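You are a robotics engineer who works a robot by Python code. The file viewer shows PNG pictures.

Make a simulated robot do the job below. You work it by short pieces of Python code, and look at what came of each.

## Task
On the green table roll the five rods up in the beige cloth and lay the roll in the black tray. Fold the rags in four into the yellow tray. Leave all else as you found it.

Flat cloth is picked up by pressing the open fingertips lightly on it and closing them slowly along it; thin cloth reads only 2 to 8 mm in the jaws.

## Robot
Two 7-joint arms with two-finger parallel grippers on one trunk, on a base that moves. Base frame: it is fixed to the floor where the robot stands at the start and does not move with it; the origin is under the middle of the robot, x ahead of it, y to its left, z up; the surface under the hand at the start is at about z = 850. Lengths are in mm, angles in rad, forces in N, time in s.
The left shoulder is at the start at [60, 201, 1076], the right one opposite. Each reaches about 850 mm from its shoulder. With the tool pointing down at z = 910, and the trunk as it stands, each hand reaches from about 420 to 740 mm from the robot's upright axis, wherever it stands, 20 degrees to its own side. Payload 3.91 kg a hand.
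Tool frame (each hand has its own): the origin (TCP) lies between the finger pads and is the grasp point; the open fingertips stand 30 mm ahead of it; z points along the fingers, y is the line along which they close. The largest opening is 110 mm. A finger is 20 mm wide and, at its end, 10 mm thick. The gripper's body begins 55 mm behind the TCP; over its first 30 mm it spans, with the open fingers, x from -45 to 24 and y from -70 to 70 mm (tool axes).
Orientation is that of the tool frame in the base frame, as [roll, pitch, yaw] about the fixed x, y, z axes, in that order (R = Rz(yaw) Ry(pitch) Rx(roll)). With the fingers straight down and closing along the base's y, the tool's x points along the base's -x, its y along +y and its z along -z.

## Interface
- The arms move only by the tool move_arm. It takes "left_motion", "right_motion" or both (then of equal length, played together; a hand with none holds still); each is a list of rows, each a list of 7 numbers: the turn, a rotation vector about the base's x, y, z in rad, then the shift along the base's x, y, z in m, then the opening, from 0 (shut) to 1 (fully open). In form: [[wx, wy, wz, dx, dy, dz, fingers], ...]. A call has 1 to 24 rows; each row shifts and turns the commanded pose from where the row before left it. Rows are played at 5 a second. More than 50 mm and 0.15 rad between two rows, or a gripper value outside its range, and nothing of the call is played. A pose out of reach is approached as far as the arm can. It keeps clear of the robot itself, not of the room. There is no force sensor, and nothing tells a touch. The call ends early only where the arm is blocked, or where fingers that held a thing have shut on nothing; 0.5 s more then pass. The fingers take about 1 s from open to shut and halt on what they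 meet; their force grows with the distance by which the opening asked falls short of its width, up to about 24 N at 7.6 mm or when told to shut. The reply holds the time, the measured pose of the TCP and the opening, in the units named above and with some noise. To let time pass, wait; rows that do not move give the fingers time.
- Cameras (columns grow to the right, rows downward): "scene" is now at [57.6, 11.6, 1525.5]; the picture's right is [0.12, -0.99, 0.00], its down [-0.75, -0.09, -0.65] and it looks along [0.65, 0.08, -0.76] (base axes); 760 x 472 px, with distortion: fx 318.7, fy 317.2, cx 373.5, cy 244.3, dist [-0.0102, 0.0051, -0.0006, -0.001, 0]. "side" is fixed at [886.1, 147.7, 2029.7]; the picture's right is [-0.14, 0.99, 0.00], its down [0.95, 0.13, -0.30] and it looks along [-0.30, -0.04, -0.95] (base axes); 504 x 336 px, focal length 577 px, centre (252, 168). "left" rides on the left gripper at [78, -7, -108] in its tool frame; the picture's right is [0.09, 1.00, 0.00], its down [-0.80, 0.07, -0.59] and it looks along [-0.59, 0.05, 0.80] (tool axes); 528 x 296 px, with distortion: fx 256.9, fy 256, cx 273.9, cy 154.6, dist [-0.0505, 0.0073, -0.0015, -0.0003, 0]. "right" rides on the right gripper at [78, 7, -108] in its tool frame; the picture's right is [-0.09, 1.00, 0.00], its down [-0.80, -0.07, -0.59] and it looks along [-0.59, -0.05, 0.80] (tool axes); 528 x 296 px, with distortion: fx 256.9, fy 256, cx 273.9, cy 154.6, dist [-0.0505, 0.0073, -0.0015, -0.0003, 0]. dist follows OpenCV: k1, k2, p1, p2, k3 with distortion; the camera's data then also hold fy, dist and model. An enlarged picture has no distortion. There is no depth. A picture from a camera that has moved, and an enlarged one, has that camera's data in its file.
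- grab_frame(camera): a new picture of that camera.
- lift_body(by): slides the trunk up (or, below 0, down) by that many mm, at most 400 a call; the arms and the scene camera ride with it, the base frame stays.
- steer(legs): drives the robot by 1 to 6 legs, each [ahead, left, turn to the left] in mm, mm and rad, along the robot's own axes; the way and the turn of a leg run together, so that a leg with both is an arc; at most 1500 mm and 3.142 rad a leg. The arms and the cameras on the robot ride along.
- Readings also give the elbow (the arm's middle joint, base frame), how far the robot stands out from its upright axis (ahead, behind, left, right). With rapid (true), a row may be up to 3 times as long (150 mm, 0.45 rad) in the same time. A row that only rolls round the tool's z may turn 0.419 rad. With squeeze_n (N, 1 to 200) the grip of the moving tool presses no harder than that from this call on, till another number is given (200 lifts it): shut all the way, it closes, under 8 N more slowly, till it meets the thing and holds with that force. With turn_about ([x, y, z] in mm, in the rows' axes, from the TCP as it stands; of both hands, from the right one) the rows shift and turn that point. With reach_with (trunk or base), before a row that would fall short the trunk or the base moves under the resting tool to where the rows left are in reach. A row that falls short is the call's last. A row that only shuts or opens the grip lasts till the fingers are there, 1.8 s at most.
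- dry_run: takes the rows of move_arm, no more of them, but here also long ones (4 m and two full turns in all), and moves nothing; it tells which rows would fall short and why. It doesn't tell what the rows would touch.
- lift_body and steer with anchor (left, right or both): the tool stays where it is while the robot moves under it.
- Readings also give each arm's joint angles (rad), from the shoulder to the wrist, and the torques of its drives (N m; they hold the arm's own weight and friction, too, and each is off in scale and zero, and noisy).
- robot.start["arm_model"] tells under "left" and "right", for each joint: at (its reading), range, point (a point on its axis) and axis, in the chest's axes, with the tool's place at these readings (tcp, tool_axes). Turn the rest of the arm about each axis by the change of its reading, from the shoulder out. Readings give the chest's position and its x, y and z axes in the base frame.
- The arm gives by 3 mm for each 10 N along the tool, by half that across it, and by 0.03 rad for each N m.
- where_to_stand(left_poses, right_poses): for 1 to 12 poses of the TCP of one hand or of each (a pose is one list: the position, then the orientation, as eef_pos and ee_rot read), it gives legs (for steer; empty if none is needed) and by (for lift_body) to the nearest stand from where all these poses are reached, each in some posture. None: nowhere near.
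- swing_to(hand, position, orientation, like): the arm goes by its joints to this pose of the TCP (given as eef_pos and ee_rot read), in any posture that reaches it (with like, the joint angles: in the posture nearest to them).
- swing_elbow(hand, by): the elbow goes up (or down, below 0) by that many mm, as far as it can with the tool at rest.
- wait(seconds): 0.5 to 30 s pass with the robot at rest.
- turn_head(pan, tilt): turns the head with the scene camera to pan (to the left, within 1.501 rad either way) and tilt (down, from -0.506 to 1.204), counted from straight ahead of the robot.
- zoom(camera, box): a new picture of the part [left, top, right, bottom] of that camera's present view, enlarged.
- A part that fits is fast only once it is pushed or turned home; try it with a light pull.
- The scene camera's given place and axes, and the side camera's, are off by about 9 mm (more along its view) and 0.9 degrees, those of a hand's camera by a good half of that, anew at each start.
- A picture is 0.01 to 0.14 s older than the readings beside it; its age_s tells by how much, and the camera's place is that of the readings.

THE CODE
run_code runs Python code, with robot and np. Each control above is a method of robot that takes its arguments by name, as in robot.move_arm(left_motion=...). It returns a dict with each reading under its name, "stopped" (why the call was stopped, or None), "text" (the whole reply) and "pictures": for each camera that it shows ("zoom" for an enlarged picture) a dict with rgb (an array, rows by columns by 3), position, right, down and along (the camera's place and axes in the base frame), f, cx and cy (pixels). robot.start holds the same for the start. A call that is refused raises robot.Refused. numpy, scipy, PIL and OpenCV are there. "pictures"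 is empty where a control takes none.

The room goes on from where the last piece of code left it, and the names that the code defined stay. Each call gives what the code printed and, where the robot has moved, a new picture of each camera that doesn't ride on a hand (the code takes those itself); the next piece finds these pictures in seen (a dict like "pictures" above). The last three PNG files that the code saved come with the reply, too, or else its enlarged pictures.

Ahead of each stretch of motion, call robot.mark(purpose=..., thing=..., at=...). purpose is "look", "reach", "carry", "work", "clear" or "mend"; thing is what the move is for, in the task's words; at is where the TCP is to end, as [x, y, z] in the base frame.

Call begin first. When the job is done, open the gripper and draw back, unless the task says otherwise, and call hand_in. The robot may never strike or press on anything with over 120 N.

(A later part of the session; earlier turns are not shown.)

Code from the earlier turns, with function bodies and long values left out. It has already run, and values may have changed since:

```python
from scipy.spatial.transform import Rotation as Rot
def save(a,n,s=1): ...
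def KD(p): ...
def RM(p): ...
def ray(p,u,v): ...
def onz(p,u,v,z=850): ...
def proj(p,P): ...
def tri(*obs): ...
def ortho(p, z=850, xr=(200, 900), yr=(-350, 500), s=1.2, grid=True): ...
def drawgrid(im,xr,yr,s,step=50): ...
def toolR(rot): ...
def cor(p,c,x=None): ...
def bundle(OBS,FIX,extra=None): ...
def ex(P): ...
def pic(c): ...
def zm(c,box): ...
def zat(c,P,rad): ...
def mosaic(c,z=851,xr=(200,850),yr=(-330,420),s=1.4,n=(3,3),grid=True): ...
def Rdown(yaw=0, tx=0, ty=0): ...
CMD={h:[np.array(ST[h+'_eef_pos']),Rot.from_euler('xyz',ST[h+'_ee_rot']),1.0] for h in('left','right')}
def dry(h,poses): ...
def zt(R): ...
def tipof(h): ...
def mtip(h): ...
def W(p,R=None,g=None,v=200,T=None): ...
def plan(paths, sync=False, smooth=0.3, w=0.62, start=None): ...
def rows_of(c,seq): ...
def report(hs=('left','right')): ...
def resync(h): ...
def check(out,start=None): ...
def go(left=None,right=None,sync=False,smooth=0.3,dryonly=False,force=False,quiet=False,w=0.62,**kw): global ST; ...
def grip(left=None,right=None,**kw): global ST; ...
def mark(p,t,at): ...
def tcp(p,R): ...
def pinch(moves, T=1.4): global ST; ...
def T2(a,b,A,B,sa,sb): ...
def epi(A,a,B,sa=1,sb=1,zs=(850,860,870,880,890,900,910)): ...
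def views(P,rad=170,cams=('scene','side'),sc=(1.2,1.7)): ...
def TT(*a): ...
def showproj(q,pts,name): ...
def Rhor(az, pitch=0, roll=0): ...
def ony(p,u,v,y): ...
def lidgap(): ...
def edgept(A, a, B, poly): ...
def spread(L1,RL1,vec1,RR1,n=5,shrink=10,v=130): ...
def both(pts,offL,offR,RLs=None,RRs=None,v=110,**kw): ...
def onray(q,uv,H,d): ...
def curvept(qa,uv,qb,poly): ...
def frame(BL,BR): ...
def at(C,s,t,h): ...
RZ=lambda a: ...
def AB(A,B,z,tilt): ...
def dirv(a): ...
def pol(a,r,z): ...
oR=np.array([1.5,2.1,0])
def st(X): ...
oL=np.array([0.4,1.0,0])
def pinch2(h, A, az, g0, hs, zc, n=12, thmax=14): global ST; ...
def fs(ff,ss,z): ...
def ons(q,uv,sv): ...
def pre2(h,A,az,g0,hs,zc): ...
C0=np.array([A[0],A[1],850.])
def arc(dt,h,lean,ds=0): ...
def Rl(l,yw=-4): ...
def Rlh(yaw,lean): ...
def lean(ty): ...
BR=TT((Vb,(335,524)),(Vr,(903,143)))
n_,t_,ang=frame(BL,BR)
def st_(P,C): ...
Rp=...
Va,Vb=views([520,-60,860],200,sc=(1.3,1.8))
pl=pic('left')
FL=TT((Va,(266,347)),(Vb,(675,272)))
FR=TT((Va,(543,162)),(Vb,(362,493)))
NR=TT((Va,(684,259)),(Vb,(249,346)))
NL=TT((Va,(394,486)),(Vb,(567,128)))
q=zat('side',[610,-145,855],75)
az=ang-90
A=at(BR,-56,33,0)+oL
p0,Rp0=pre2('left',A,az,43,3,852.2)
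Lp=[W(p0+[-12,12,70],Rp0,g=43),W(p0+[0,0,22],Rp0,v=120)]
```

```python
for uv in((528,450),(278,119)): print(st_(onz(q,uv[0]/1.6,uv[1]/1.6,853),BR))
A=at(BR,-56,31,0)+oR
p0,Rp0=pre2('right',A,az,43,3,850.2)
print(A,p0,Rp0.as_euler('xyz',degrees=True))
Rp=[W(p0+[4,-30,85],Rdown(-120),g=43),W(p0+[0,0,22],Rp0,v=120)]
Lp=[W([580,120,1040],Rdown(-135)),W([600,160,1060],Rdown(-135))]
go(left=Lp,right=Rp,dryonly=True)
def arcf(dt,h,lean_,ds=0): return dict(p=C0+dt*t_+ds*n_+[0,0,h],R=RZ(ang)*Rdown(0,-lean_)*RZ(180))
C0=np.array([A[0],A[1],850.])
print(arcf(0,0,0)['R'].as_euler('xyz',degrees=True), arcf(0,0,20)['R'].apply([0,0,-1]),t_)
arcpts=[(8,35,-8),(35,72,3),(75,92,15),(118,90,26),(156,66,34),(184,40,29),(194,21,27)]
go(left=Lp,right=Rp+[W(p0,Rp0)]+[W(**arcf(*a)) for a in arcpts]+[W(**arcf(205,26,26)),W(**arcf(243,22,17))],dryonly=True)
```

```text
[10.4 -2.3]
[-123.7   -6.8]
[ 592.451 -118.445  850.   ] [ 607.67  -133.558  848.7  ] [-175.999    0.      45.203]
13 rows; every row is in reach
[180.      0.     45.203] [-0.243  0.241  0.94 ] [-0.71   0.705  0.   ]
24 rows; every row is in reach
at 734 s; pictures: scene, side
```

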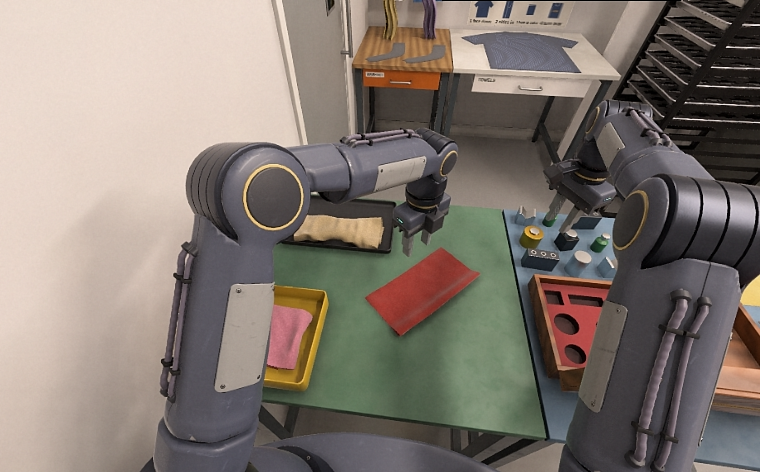

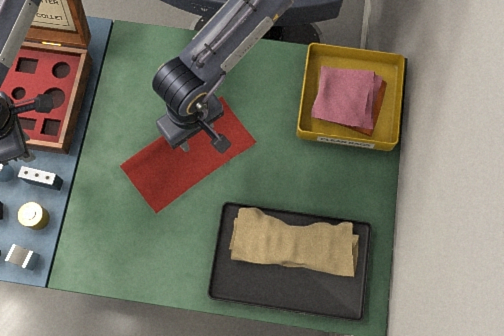

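```python
mark('reach','red rag',tcp(p0,Rp0))
go(left=Lp,right=Rp)
pr=pic('right');save(pr['rgb'],'hands.png',1.8)
Va,Vb=views([600,-130,860],110,sc=(1.3,1.8))
```

```text
left tip [ 601.7  158.3 1058.2] err [ 1.7 -1.7 -1.8] rot err 0.007 open 43.5 elbow [298.0, 240.0, 1312.0] q [-0.18  0.8   0.06  0.92 -0.38  1.52 -2.09] tau [ -9.1 -12.6   1.7  -4.8  -0.    0.    0.1]
right tip [ 606.9 -135.8  870.8] err [-0.8 -2.2  0.1] rot err 0.002 open 43.0 elbow [339.0, -124.0, 1250.0] q [-0.44  1.15 -0.73  1.07  0.39  1.15  2.25] tau [ -8.6 -17.3  -0.8  -5.    0.   -0.1  -0.1]
t 737.9 out [700.0, 290.0, 310.0, 290.0] chest [3.1, 0.2, 1075.5] base [-3.0, -1.9, -0.001]
at 738 s; pictures: scene, side, hands.png, v_scene.png, v_side.png
```

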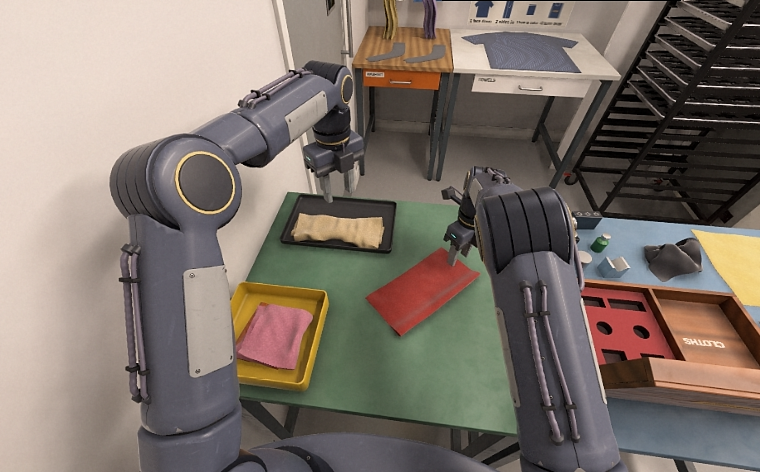

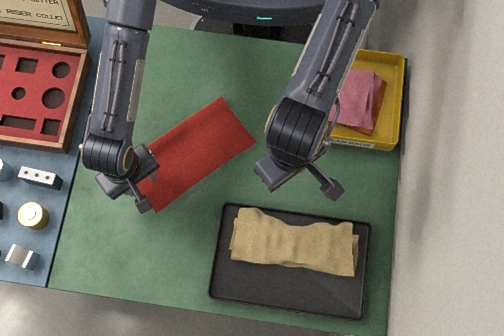

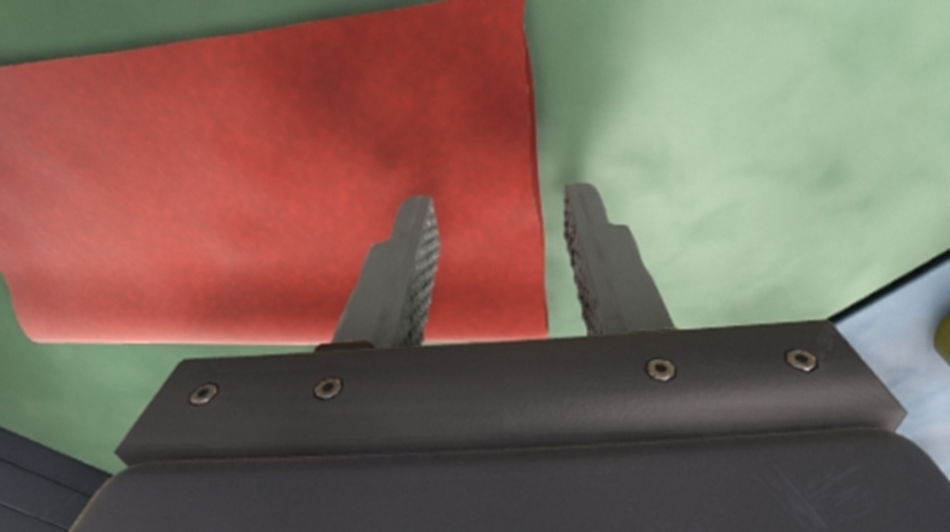

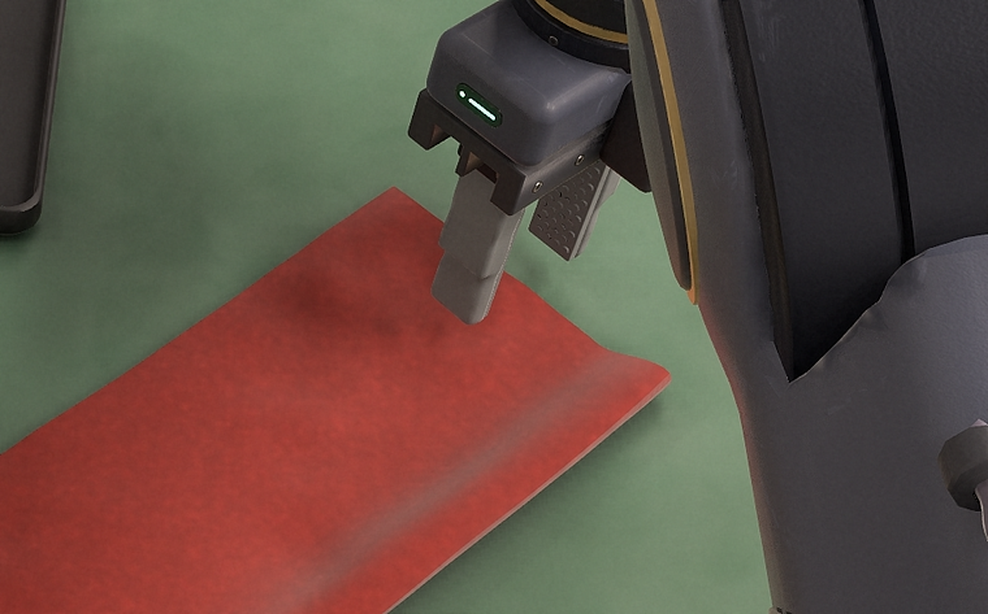

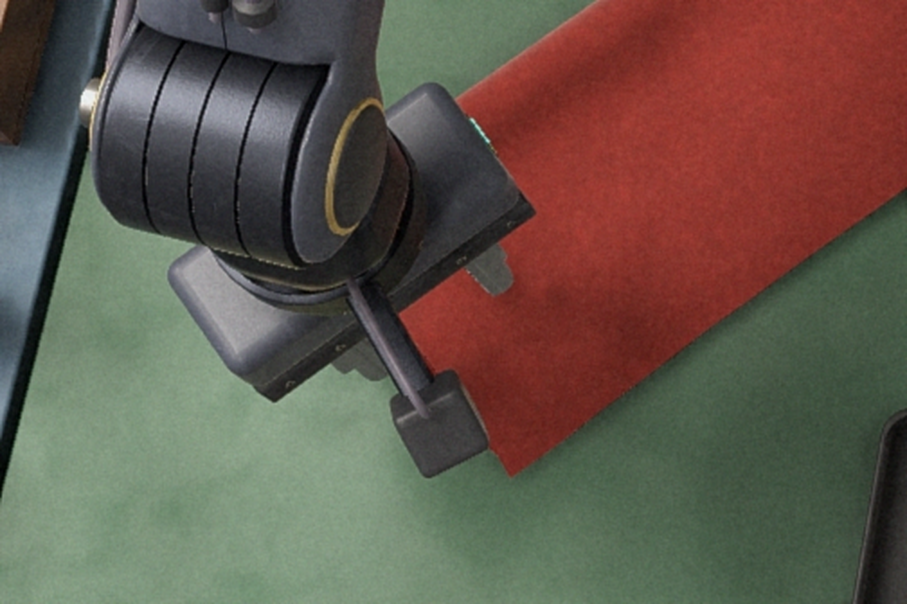

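```python
for uv in((538,150),(541,200),(545,260)): print(st_(onz(pr,uv[0]/1.8,uv[1]/1.8,852),BR))
print('top',st_(onz(pr,534/1.8,200/1.8,854),BR))
print('tip',st_(mtip('right'),BR))
for uv in((420,5),(200,47)): print('far',st_(onz(pr,uv[0]/1.8,uv[1]/1.8,854),BR))
for uv in((500,338),(200,343)): print('crease',st_(onz(pr,uv[0]/1.8,uv[1]/1.8,860),BR))
```

```text
[-39.3  -4.5]
[-58.9  -5. ]
[-86.4  -5.9]
top [-57.8  -2.4]
tip [-55.6   9. ]
far [ 8.8 29. ]
far [  3.9 104.1]
crease [-122.7   15.1]
crease [-124.8  165.1]
at 738 s; pictures: none, as the robot has not moved
```

```python
mark('reach','red rag',tcp(p0,Rp0))
go(right=[W(p0+[0,0,6],Rp0,v=80),W(p0,Rp0,v=25)])
pinch2('right',A,az,43,3,850.2,n=11,thmax=12)
report(['right'])
q=zm('right',[170,20,370,170]);save(q['rgb'],'hands.png',1.8)
Va,Vb=views([590,-120,860],100,sc=(1.3,1.8))
```

```text
right tip [ 607.3 -136.4  852.4] err [-0.4 -2.8  3.7] rot err 0.006 open 42.8 elbow [345.0, -123.0, 1240.0] q [-0.43  1.18 -0.72  1.07  0.4   1.11  2.24] tau [ -7.5 -13.8  -0.3  -3.9   0.2  -0.2  -0. ]
t 738.8 out [700.0, 290.0, 310.0, 290.0] chest [2.4, 0.3, 1075.7] base [-3.0, -1.9, -0.001]
open 7.8 None
right tip [ 595.1 -124.   853.2] err [ 0.9 -3.8  3.5] rot err 0.007 open 7.8 elbow [352.0, -138.0, 1233.0] q [-0.37  1.19 -0.67  1.01  0.44  1.24  2.22] tau [ -8.1 -13.5   1.3  -3.    0.5   0.5  -0.1]
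t 741.5 out [700.0, 290.0, 310.0, 290.0] chest [2.8, 0.1, 1075.5] base [-3.0, -1.9, -0.001]
at 742 s; pictures: scene, side, hands.png, v_scene.png, v_side.png
```

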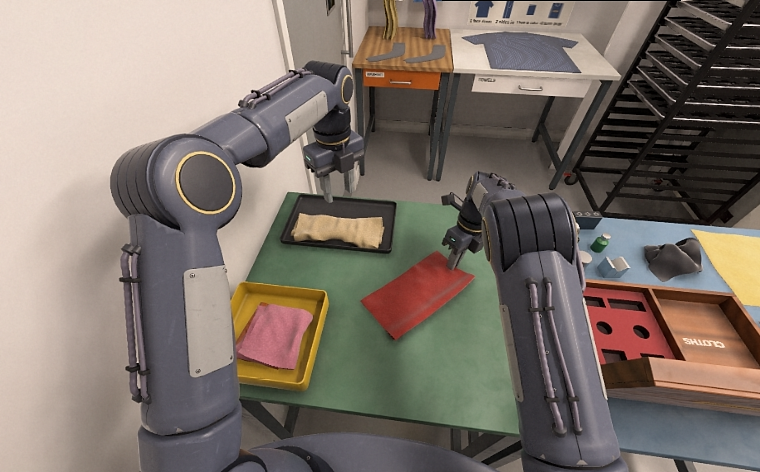

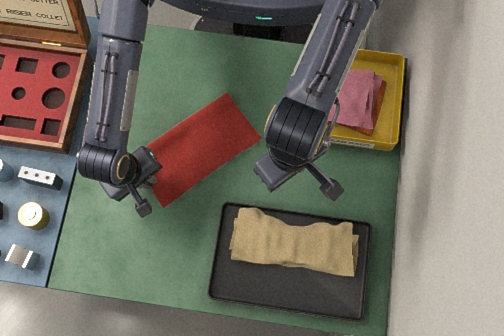

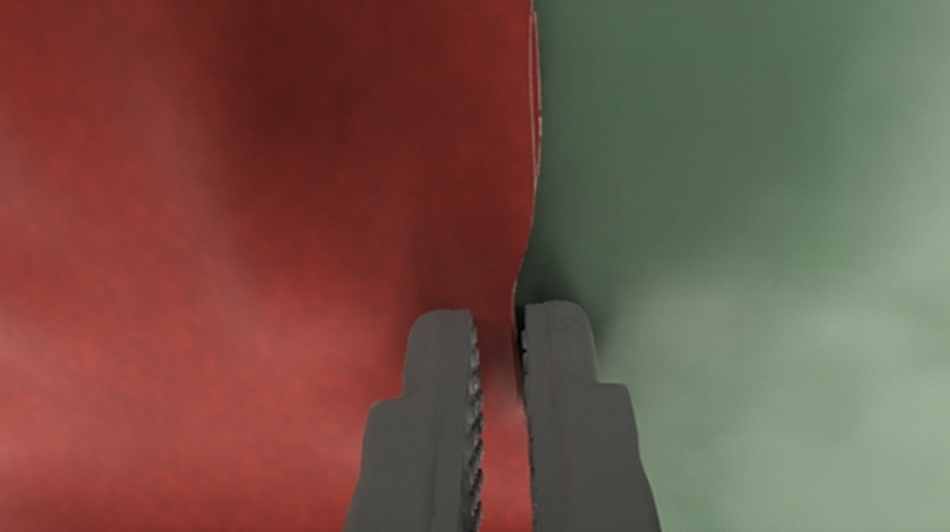

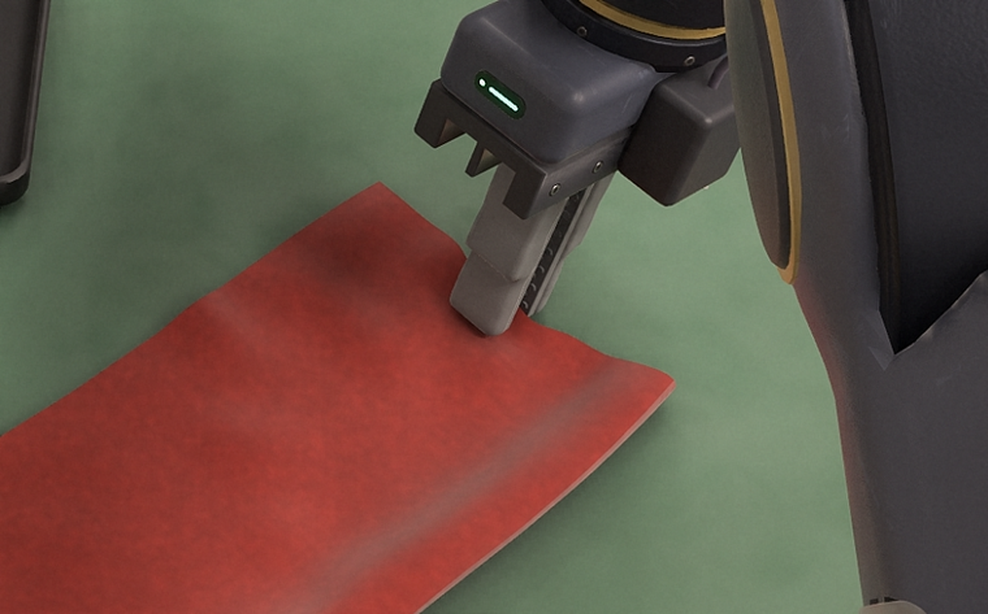

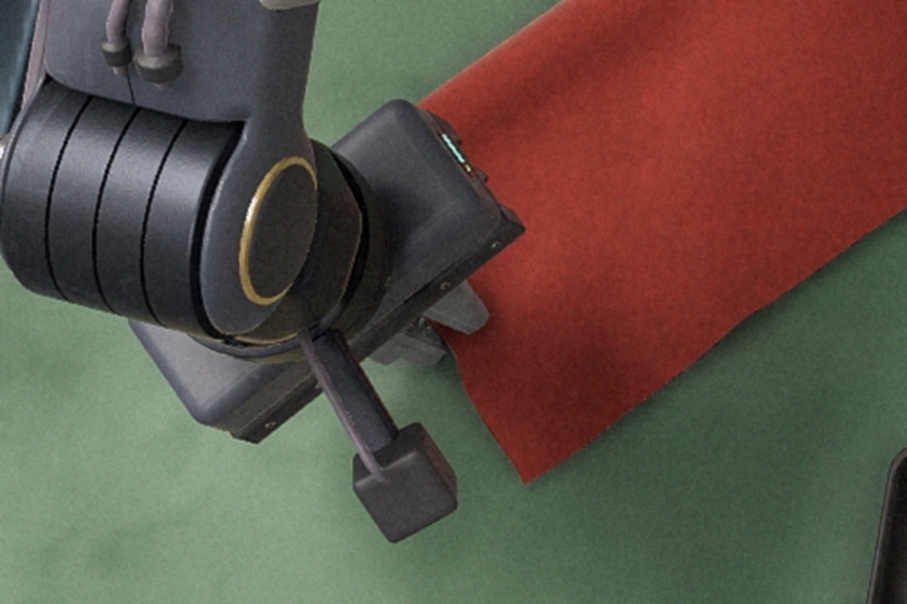

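```python
q=zat('scene',mtip('right')+[0,0,5],30);save(q['rgb'],'a.png',1.2)
Va,Vb=views([520,-60,860],200,sc=(1.3,1.8))
```

```text
at 742 s; pictures: a.png, v_scene.png, v_side.png
```

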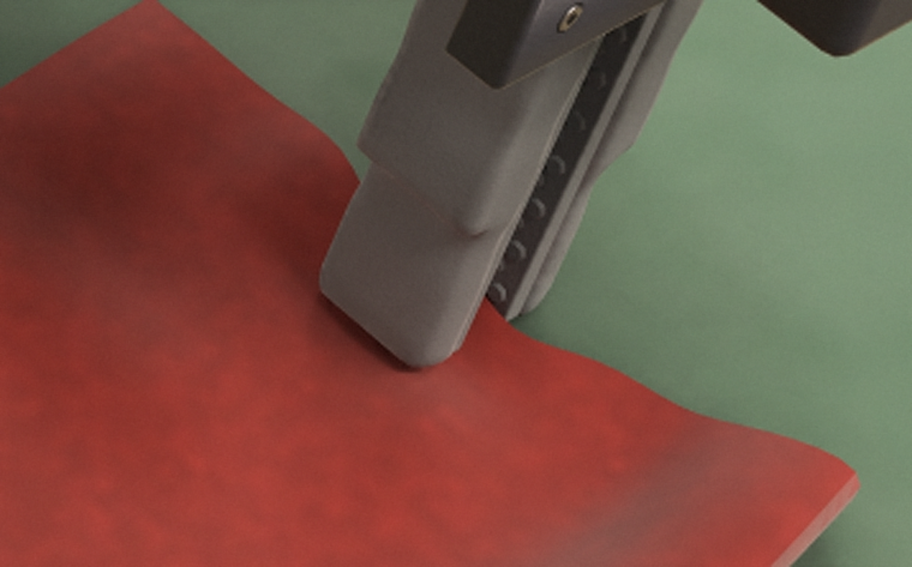

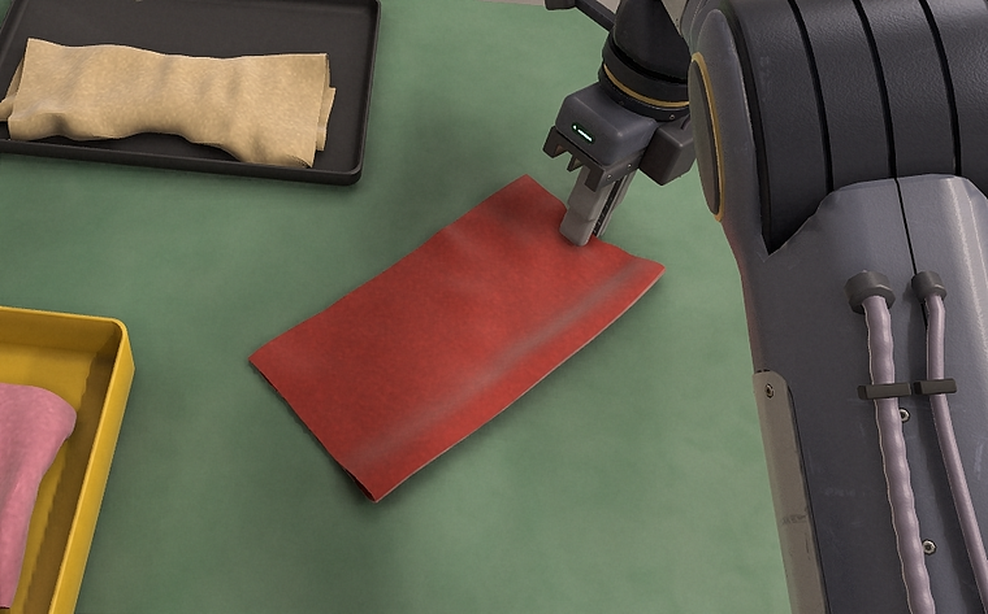

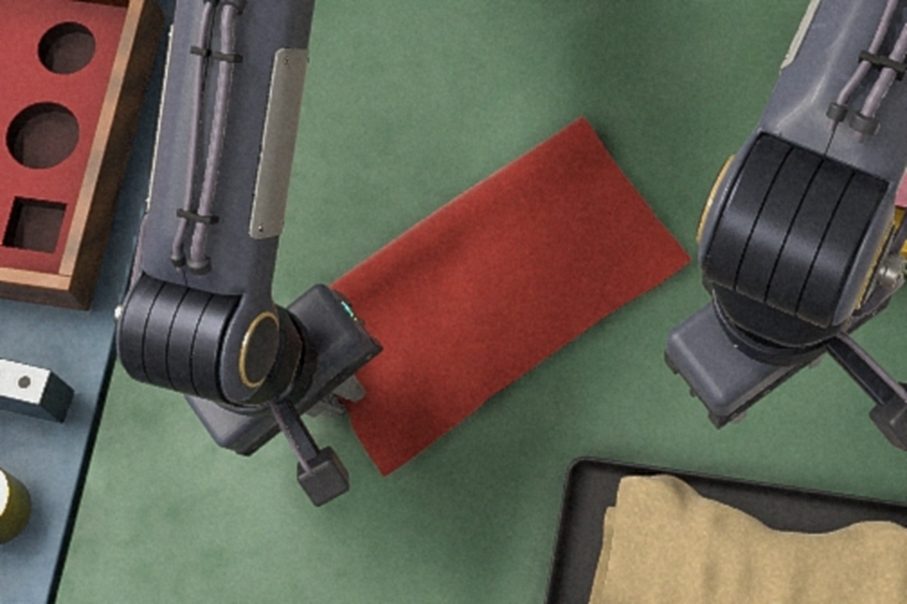

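```python
A=at(BR,-56,52,0)+oR
p0,Rp0=pre2('right',A,az,43,2.0,849.8)
cur=tipof('right')
mark('mend','red rag',tcp(p0,Rp0))
go(right=[W(cur+[0,0,4]-3*t_,CMD['right'][1],g=20,T=0.6),W(p0+[0,0,16],Rp0,g=43,T=0.8)])
pr=pic('right');save(pr['rgb'],'hands.png',1.8)
Va,Vb=views([520,-60,860],200,sc=(1.3,1.8))
```

```text
right tip [ 591.6 -120.9  865.3] err [-1.2 -2.1  0.5] rot err 0.004 open 43.0 elbow [328.0, -111.0, 1260.0] q [-0.5   1.14 -0.73  1.17  0.39  1.07  2.27] tau [ -8.  -16.9  -1.2  -4.8  -0.   -0.1   0. ]
t 743.6 out [680.0, 290.0, 310.0, 300.0] chest [2.9, 0.4, 1075.5] base [-3.0, -1.9, -0.001]
at 744 s; pictures: scene, side, hands.png, v_scene.png, v_side.png
```

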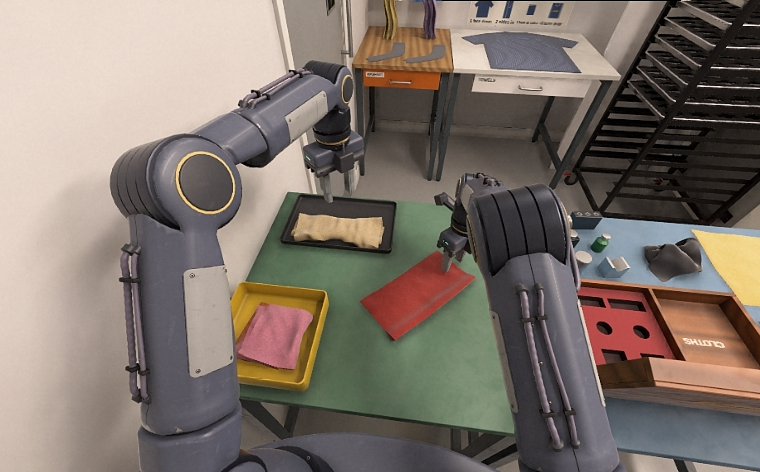

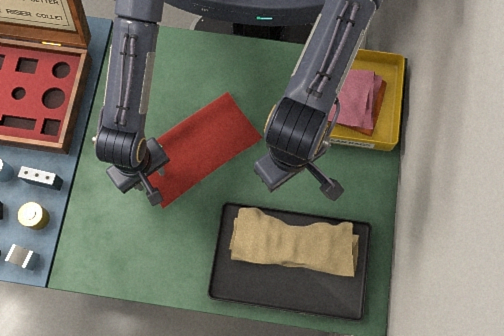

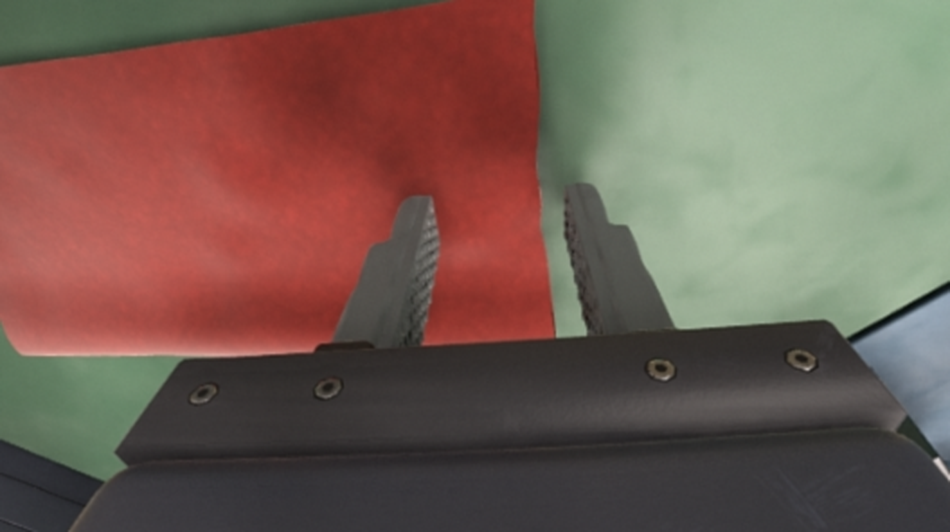

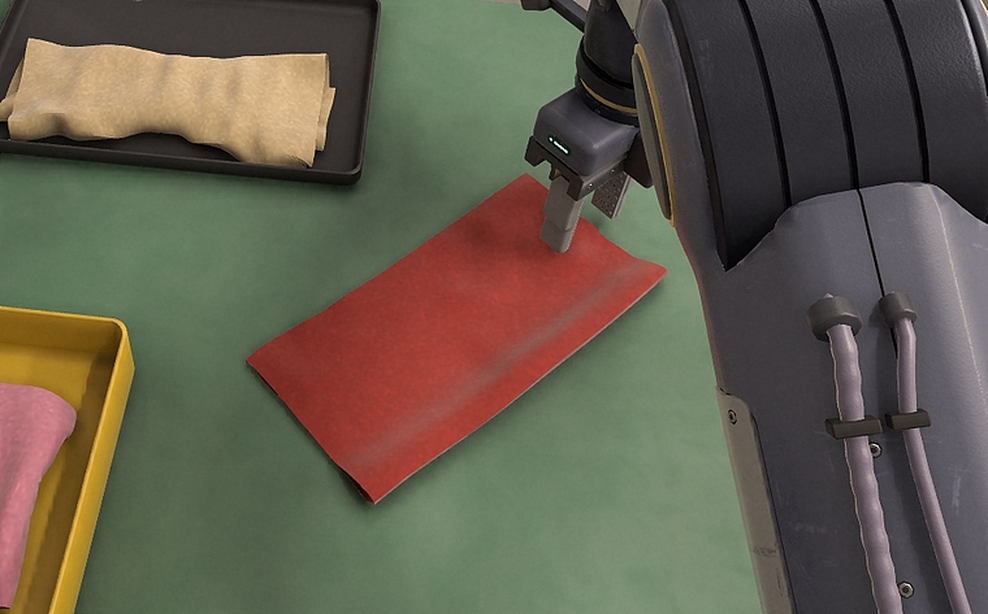

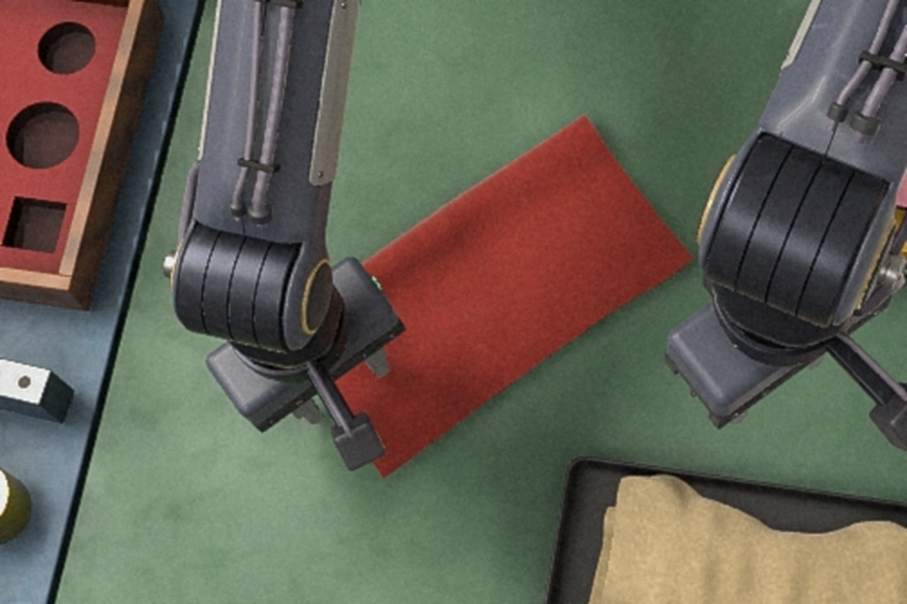

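```python
for uv in((538,150),(541,200),(545,260)): print(st_(onz(pr,uv[0]/1.8,uv[1]/1.8,853),BR))
print('tip',st_(mtip('right'),BR))
FL=TT((Va,(246,361)),(Vb,(693,258)));NL=TT((Va,(374,503)),(Vb,(584,115)));FR=TT((Va,(528,173)),(Vb,(385,477)))
for nm,P in zip('FL FR NL'.split(),(FL,FR,NL)): print(nm,st_(P,BR))
go(right=[W(p0+[0,0,6],Rp0,v=60),W(p0,Rp0,v=25)])
zs=[];ts=[]
for i in range(8):
    r=robot.grab_frame(camera='right')
    if 'right_eef_pos' in r:
        Rr=Rot.from_euler('xyz',r['right_ee_rot']);zs.append((np.array(r['right_eef_pos'])+Rr.apply([0,0,30]))[2]);ts.append(np.degrees(np.arcsin(Rr.apply([0,1,0])[2])))
print(np.round(zs,1),np.round(ts,2))
q=zat('scene',mtip('right')+[0,0,5],40);save(q['rgb'],'a.png',1.2)
q=zm('right',[170,20,370,170]);save(q['rgb'],'hands.png',1.8)
```

```text
[-37.2  16.7]
[-56.1  16.2]
[-82.5  15.2]
tip [-55.8  30.3]
[460.3  98.6 854.5] [0.5 0.5]
[369.1   6.7 864.1] [0.7 0.7]
[646.7 -84.1 853.8] [0.6 0.6]
FL [  7.5 278.1]
FR [ 9.2 17.1]
NL [-122.   278.1]
right tip [ 591.9 -121.   851.7] err [-0.9 -2.2  2.9] rot err 0.004 open 42.8 elbow [333.0, -110.0, 1253.0] q [-0.49  1.16 -0.72  1.17  0.4   1.05  2.26] tau [ -7.1 -14.   -0.5  -3.6   0.1  -0.2   0. ]
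t 744.6 out [680.0, 290.0, 310.0, 300.0] chest [2.5, 0.4, 1075.7] base [-3.0, -1.9, -0.001]
[] []
at 745 s; pictures: scene, side, a.png, hands.png
```

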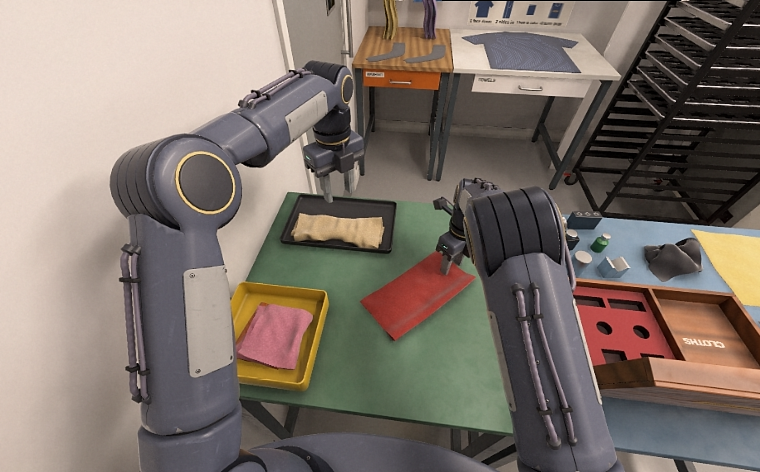

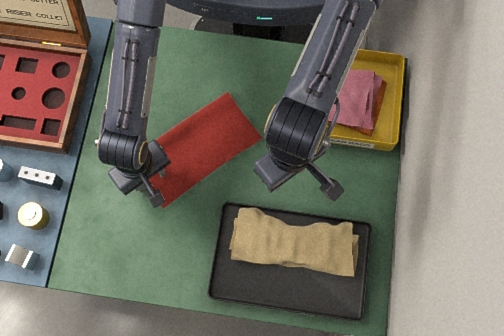

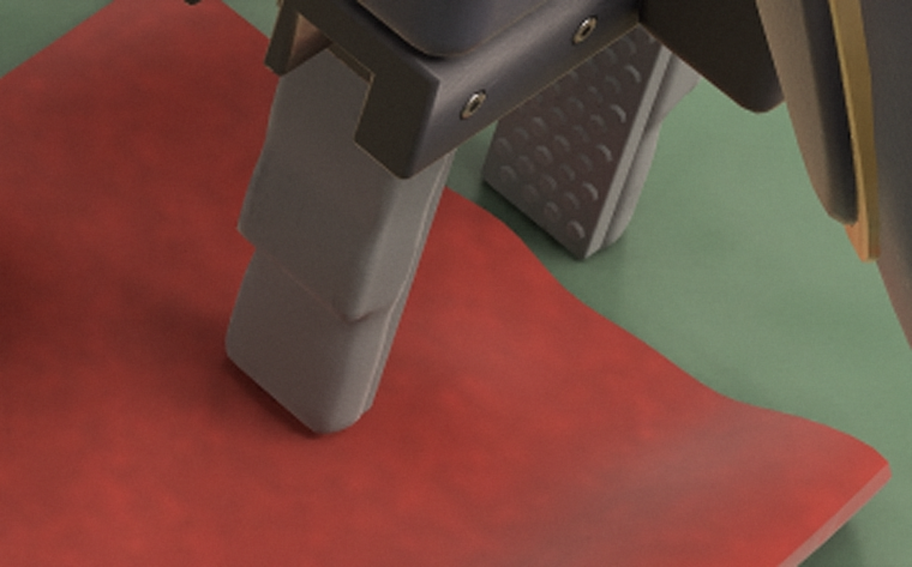

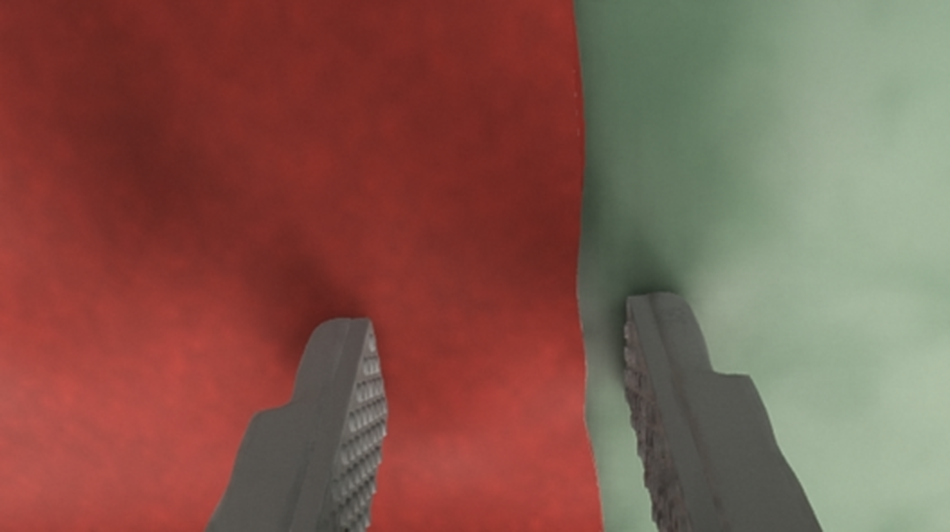

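```python
pinch2('right',A,az,43,1.6,849.4,n=12,thmax=5)
report(['right'])
q=zat('scene',mtip('right')+[0,0,5],45);save(q['rgb'],'a.png',1.2)
q=zm('right',[170,20,370,170]);save(q['rgb'],'hands.png',1.8)
q=zat('side',[520,-50,860],150);save(q['rgb'],'b.png',1.6)
```

```text
open 4.6 None
right tip [ 579.5 -108.1  852.1] err [ 0.2 -2.7  2.9] rot err 0.008 open 4.6 elbow [329.0, -108.0, 1258.0] q [-0.51  1.15 -0.71  1.2   0.4   1.06  2.27] tau [ -7.6 -14.6  -0.1  -3.9   0.2   0.1   0. ]
t 747.6 out [680.0, 290.0, 310.0, 300.0] chest [2.8, 0.4, 1075.5] base [-3.0, -1.9, -0.001]
at 748 s; pictures: scene, side, a.png, hands.png, b.png
```

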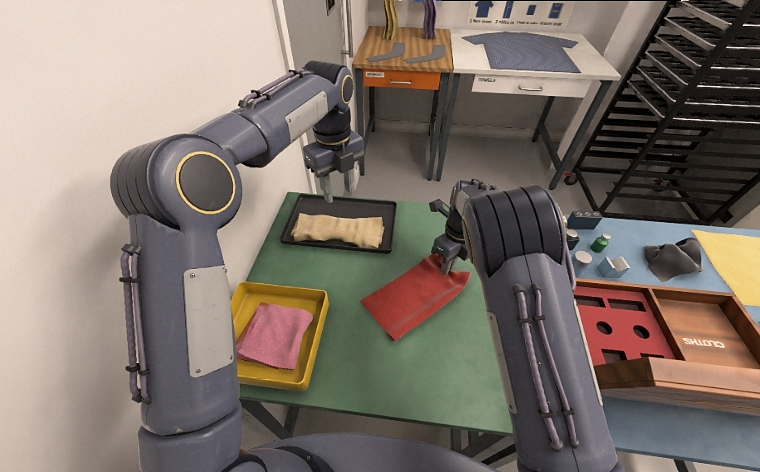

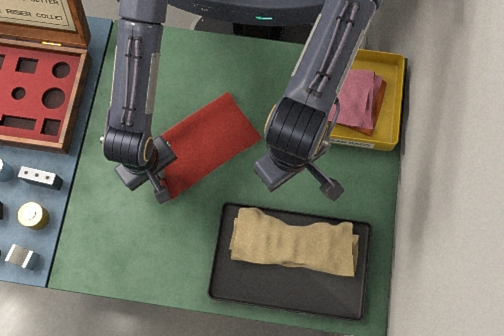

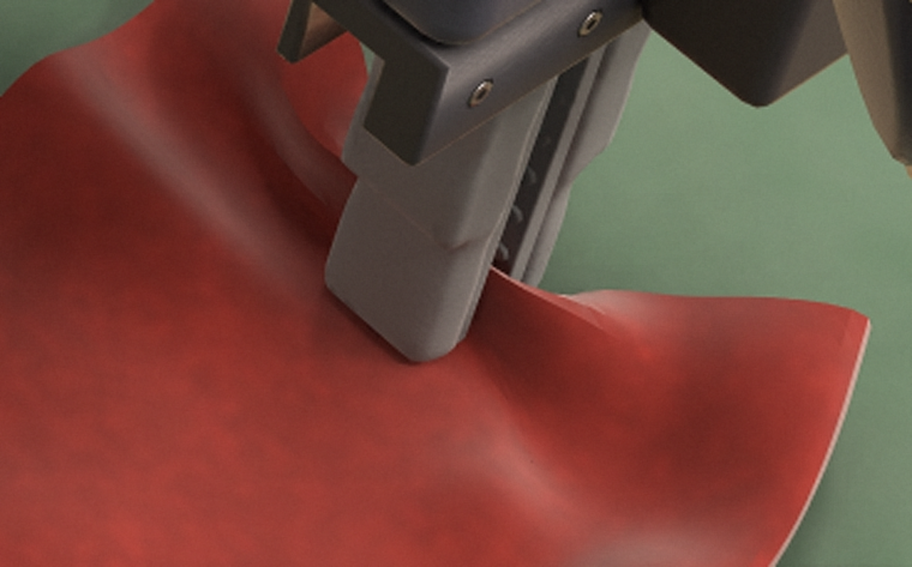

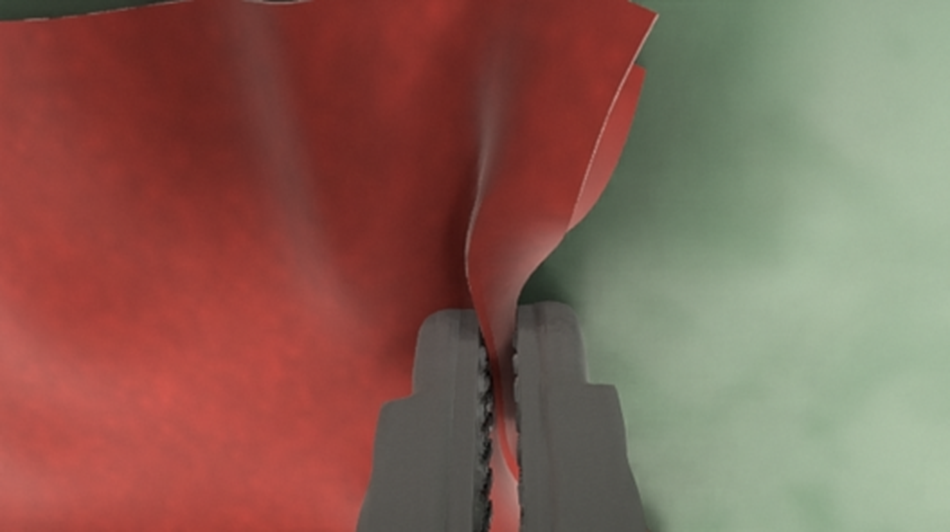

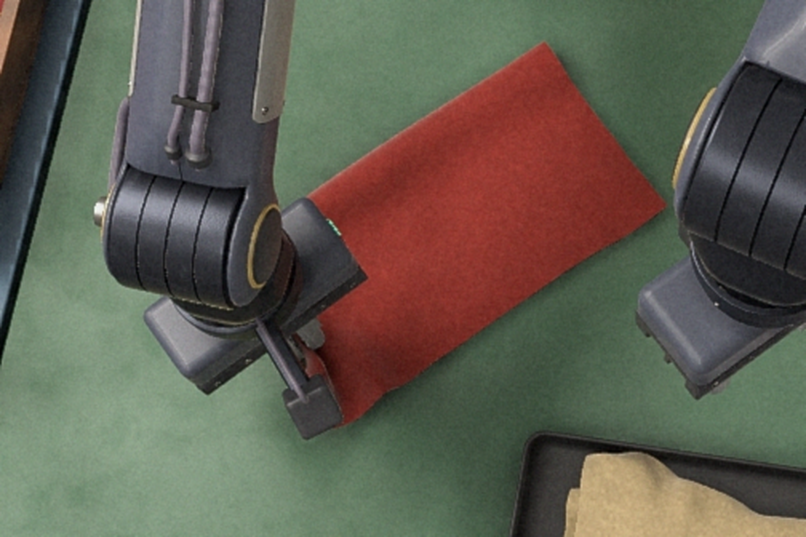

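```python
C0=np.array([A[0],A[1],850.])
mark('work','red rag',tcp(**{k2:v for k2,v in zip(('p','R'),arcf(194,21,27).values())}) if False else tcp(arcf(194,21,27)['p'],arcf(194,21,27)['R']))
go(right=[W(**arcf(0,12,-6),v=60),W(**arcf(8,38,-6),v=100)])
q=zat('scene',mtip('right')+[0,0,-15],70);save(q['rgb'],'a.png',1.2)
q=zm('right',[150,0,400,190]);save(q['rgb'],'hands.png',1.8)
q=zat('side',[560,-90,860],100);save(q['rgb'],'b.png',1.6)
```

```text
right tip [ 570.4 -100.3  888.6] err [-1.4 -2.2  0.6] rot err 0.009 open 4.6 elbow [314.0, -109.0, 1278.0] q [-0.55  1.08 -0.72  1.21  0.39  1.13  2.29] tau [ -7.1 -15.7  -0.8  -5.5   0.    0.1   0. ]
t 748.8 out [680.0, 290.0, 310.0, 300.0] chest [2.9, 0.4, 1075.5] base [-3.0, -1.9, -0.001]
at 749 s; pictures: scene, side, a.png, hands.png, b.png
```

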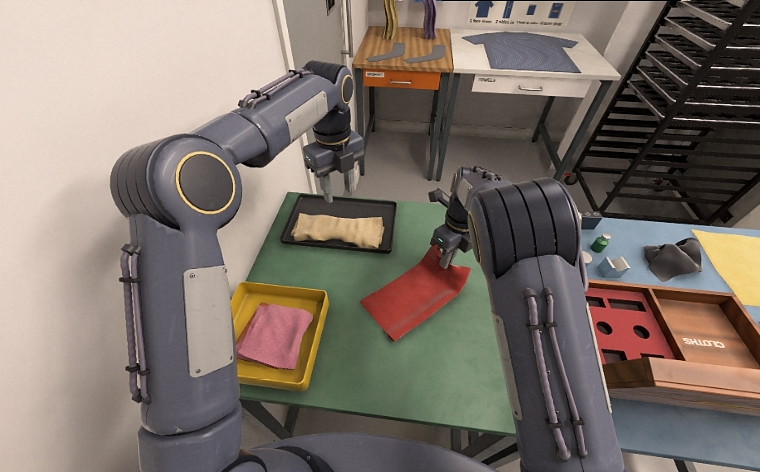

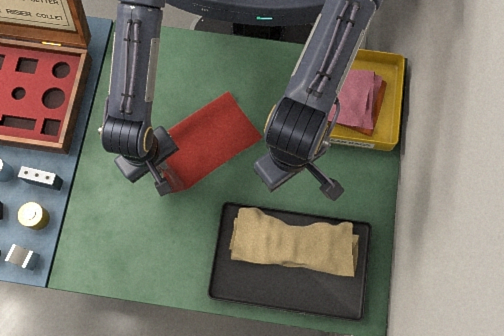

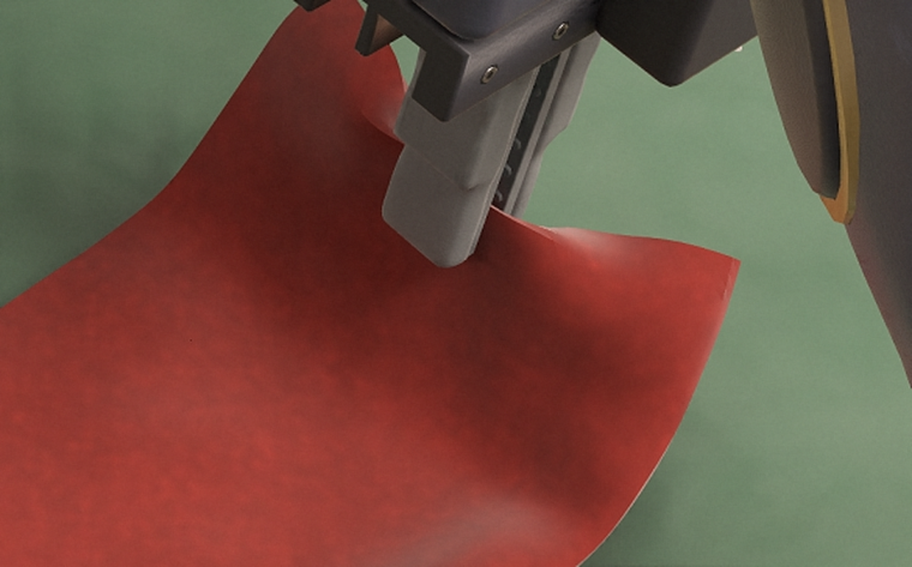

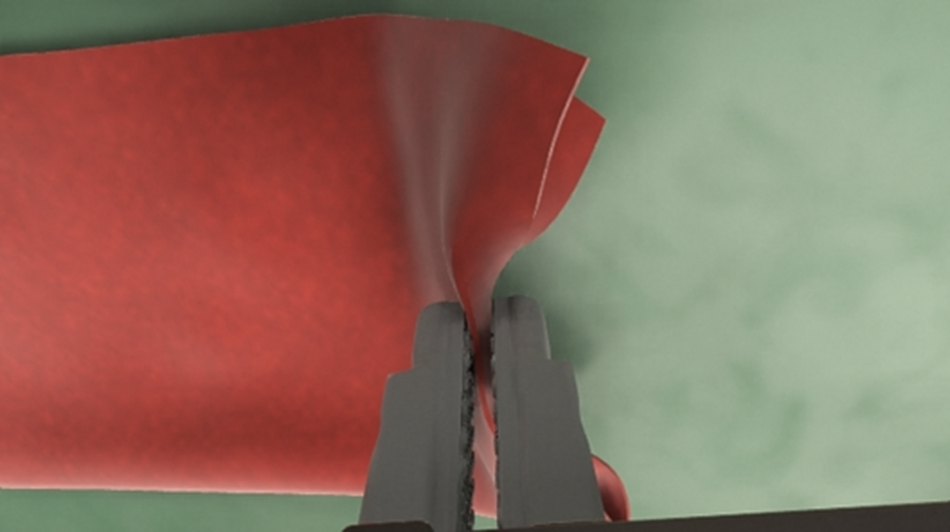

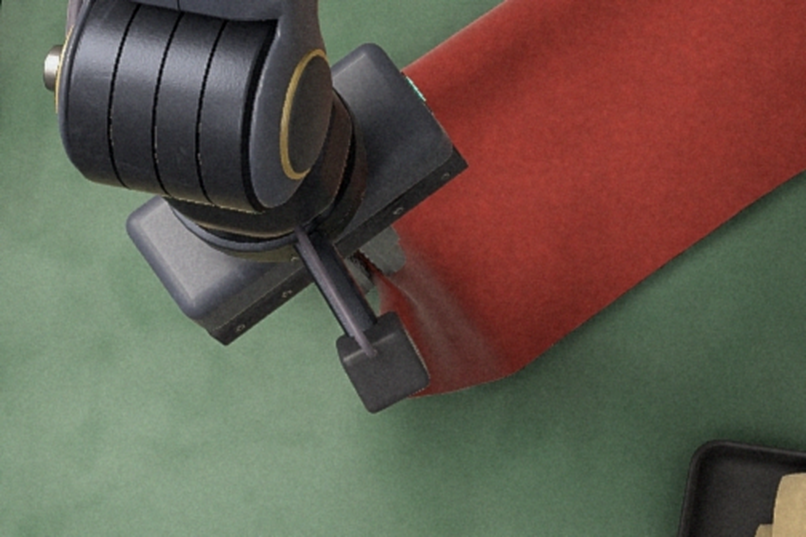

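```python
arcpts=[(34,70,3),(72,89,15),(113,87,26),(150,64,34),(175,42,30)]
go(right=[W(**arcf(*a),v=130) for a in arcpts],dryonly=True)
go(right=[W(**arcf(*a),v=130) for a in arcpts])
Va,Vb=views([460,0,860],130,sc=(1.3,1.8))
pr=pic('right');save(pr['rgb'],'hands.png',1.8)
```

```text
10 rows; every row is in reach
right tip [452.6  17.5 893. ] err [-0.8 -2.2  1. ] rot err 0.009 open 4.4 elbow [94.0, 88.0, 1247.0] q [-1.47  1.39 -1.1   1.69  0.47  0.78  2.75] tau [ -3.8 -14.3  -4.1  -2.6  -0.3  -0.3  -0. ]
t 751.0 out [680.0, 290.0, 310.0, 290.0] chest [2.2, 1.1, 1076.7] base [-3.0, -1.9, -0.001]
at 751 s; pictures: scene, side, v_scene.png, v_side.png, hands.png
```

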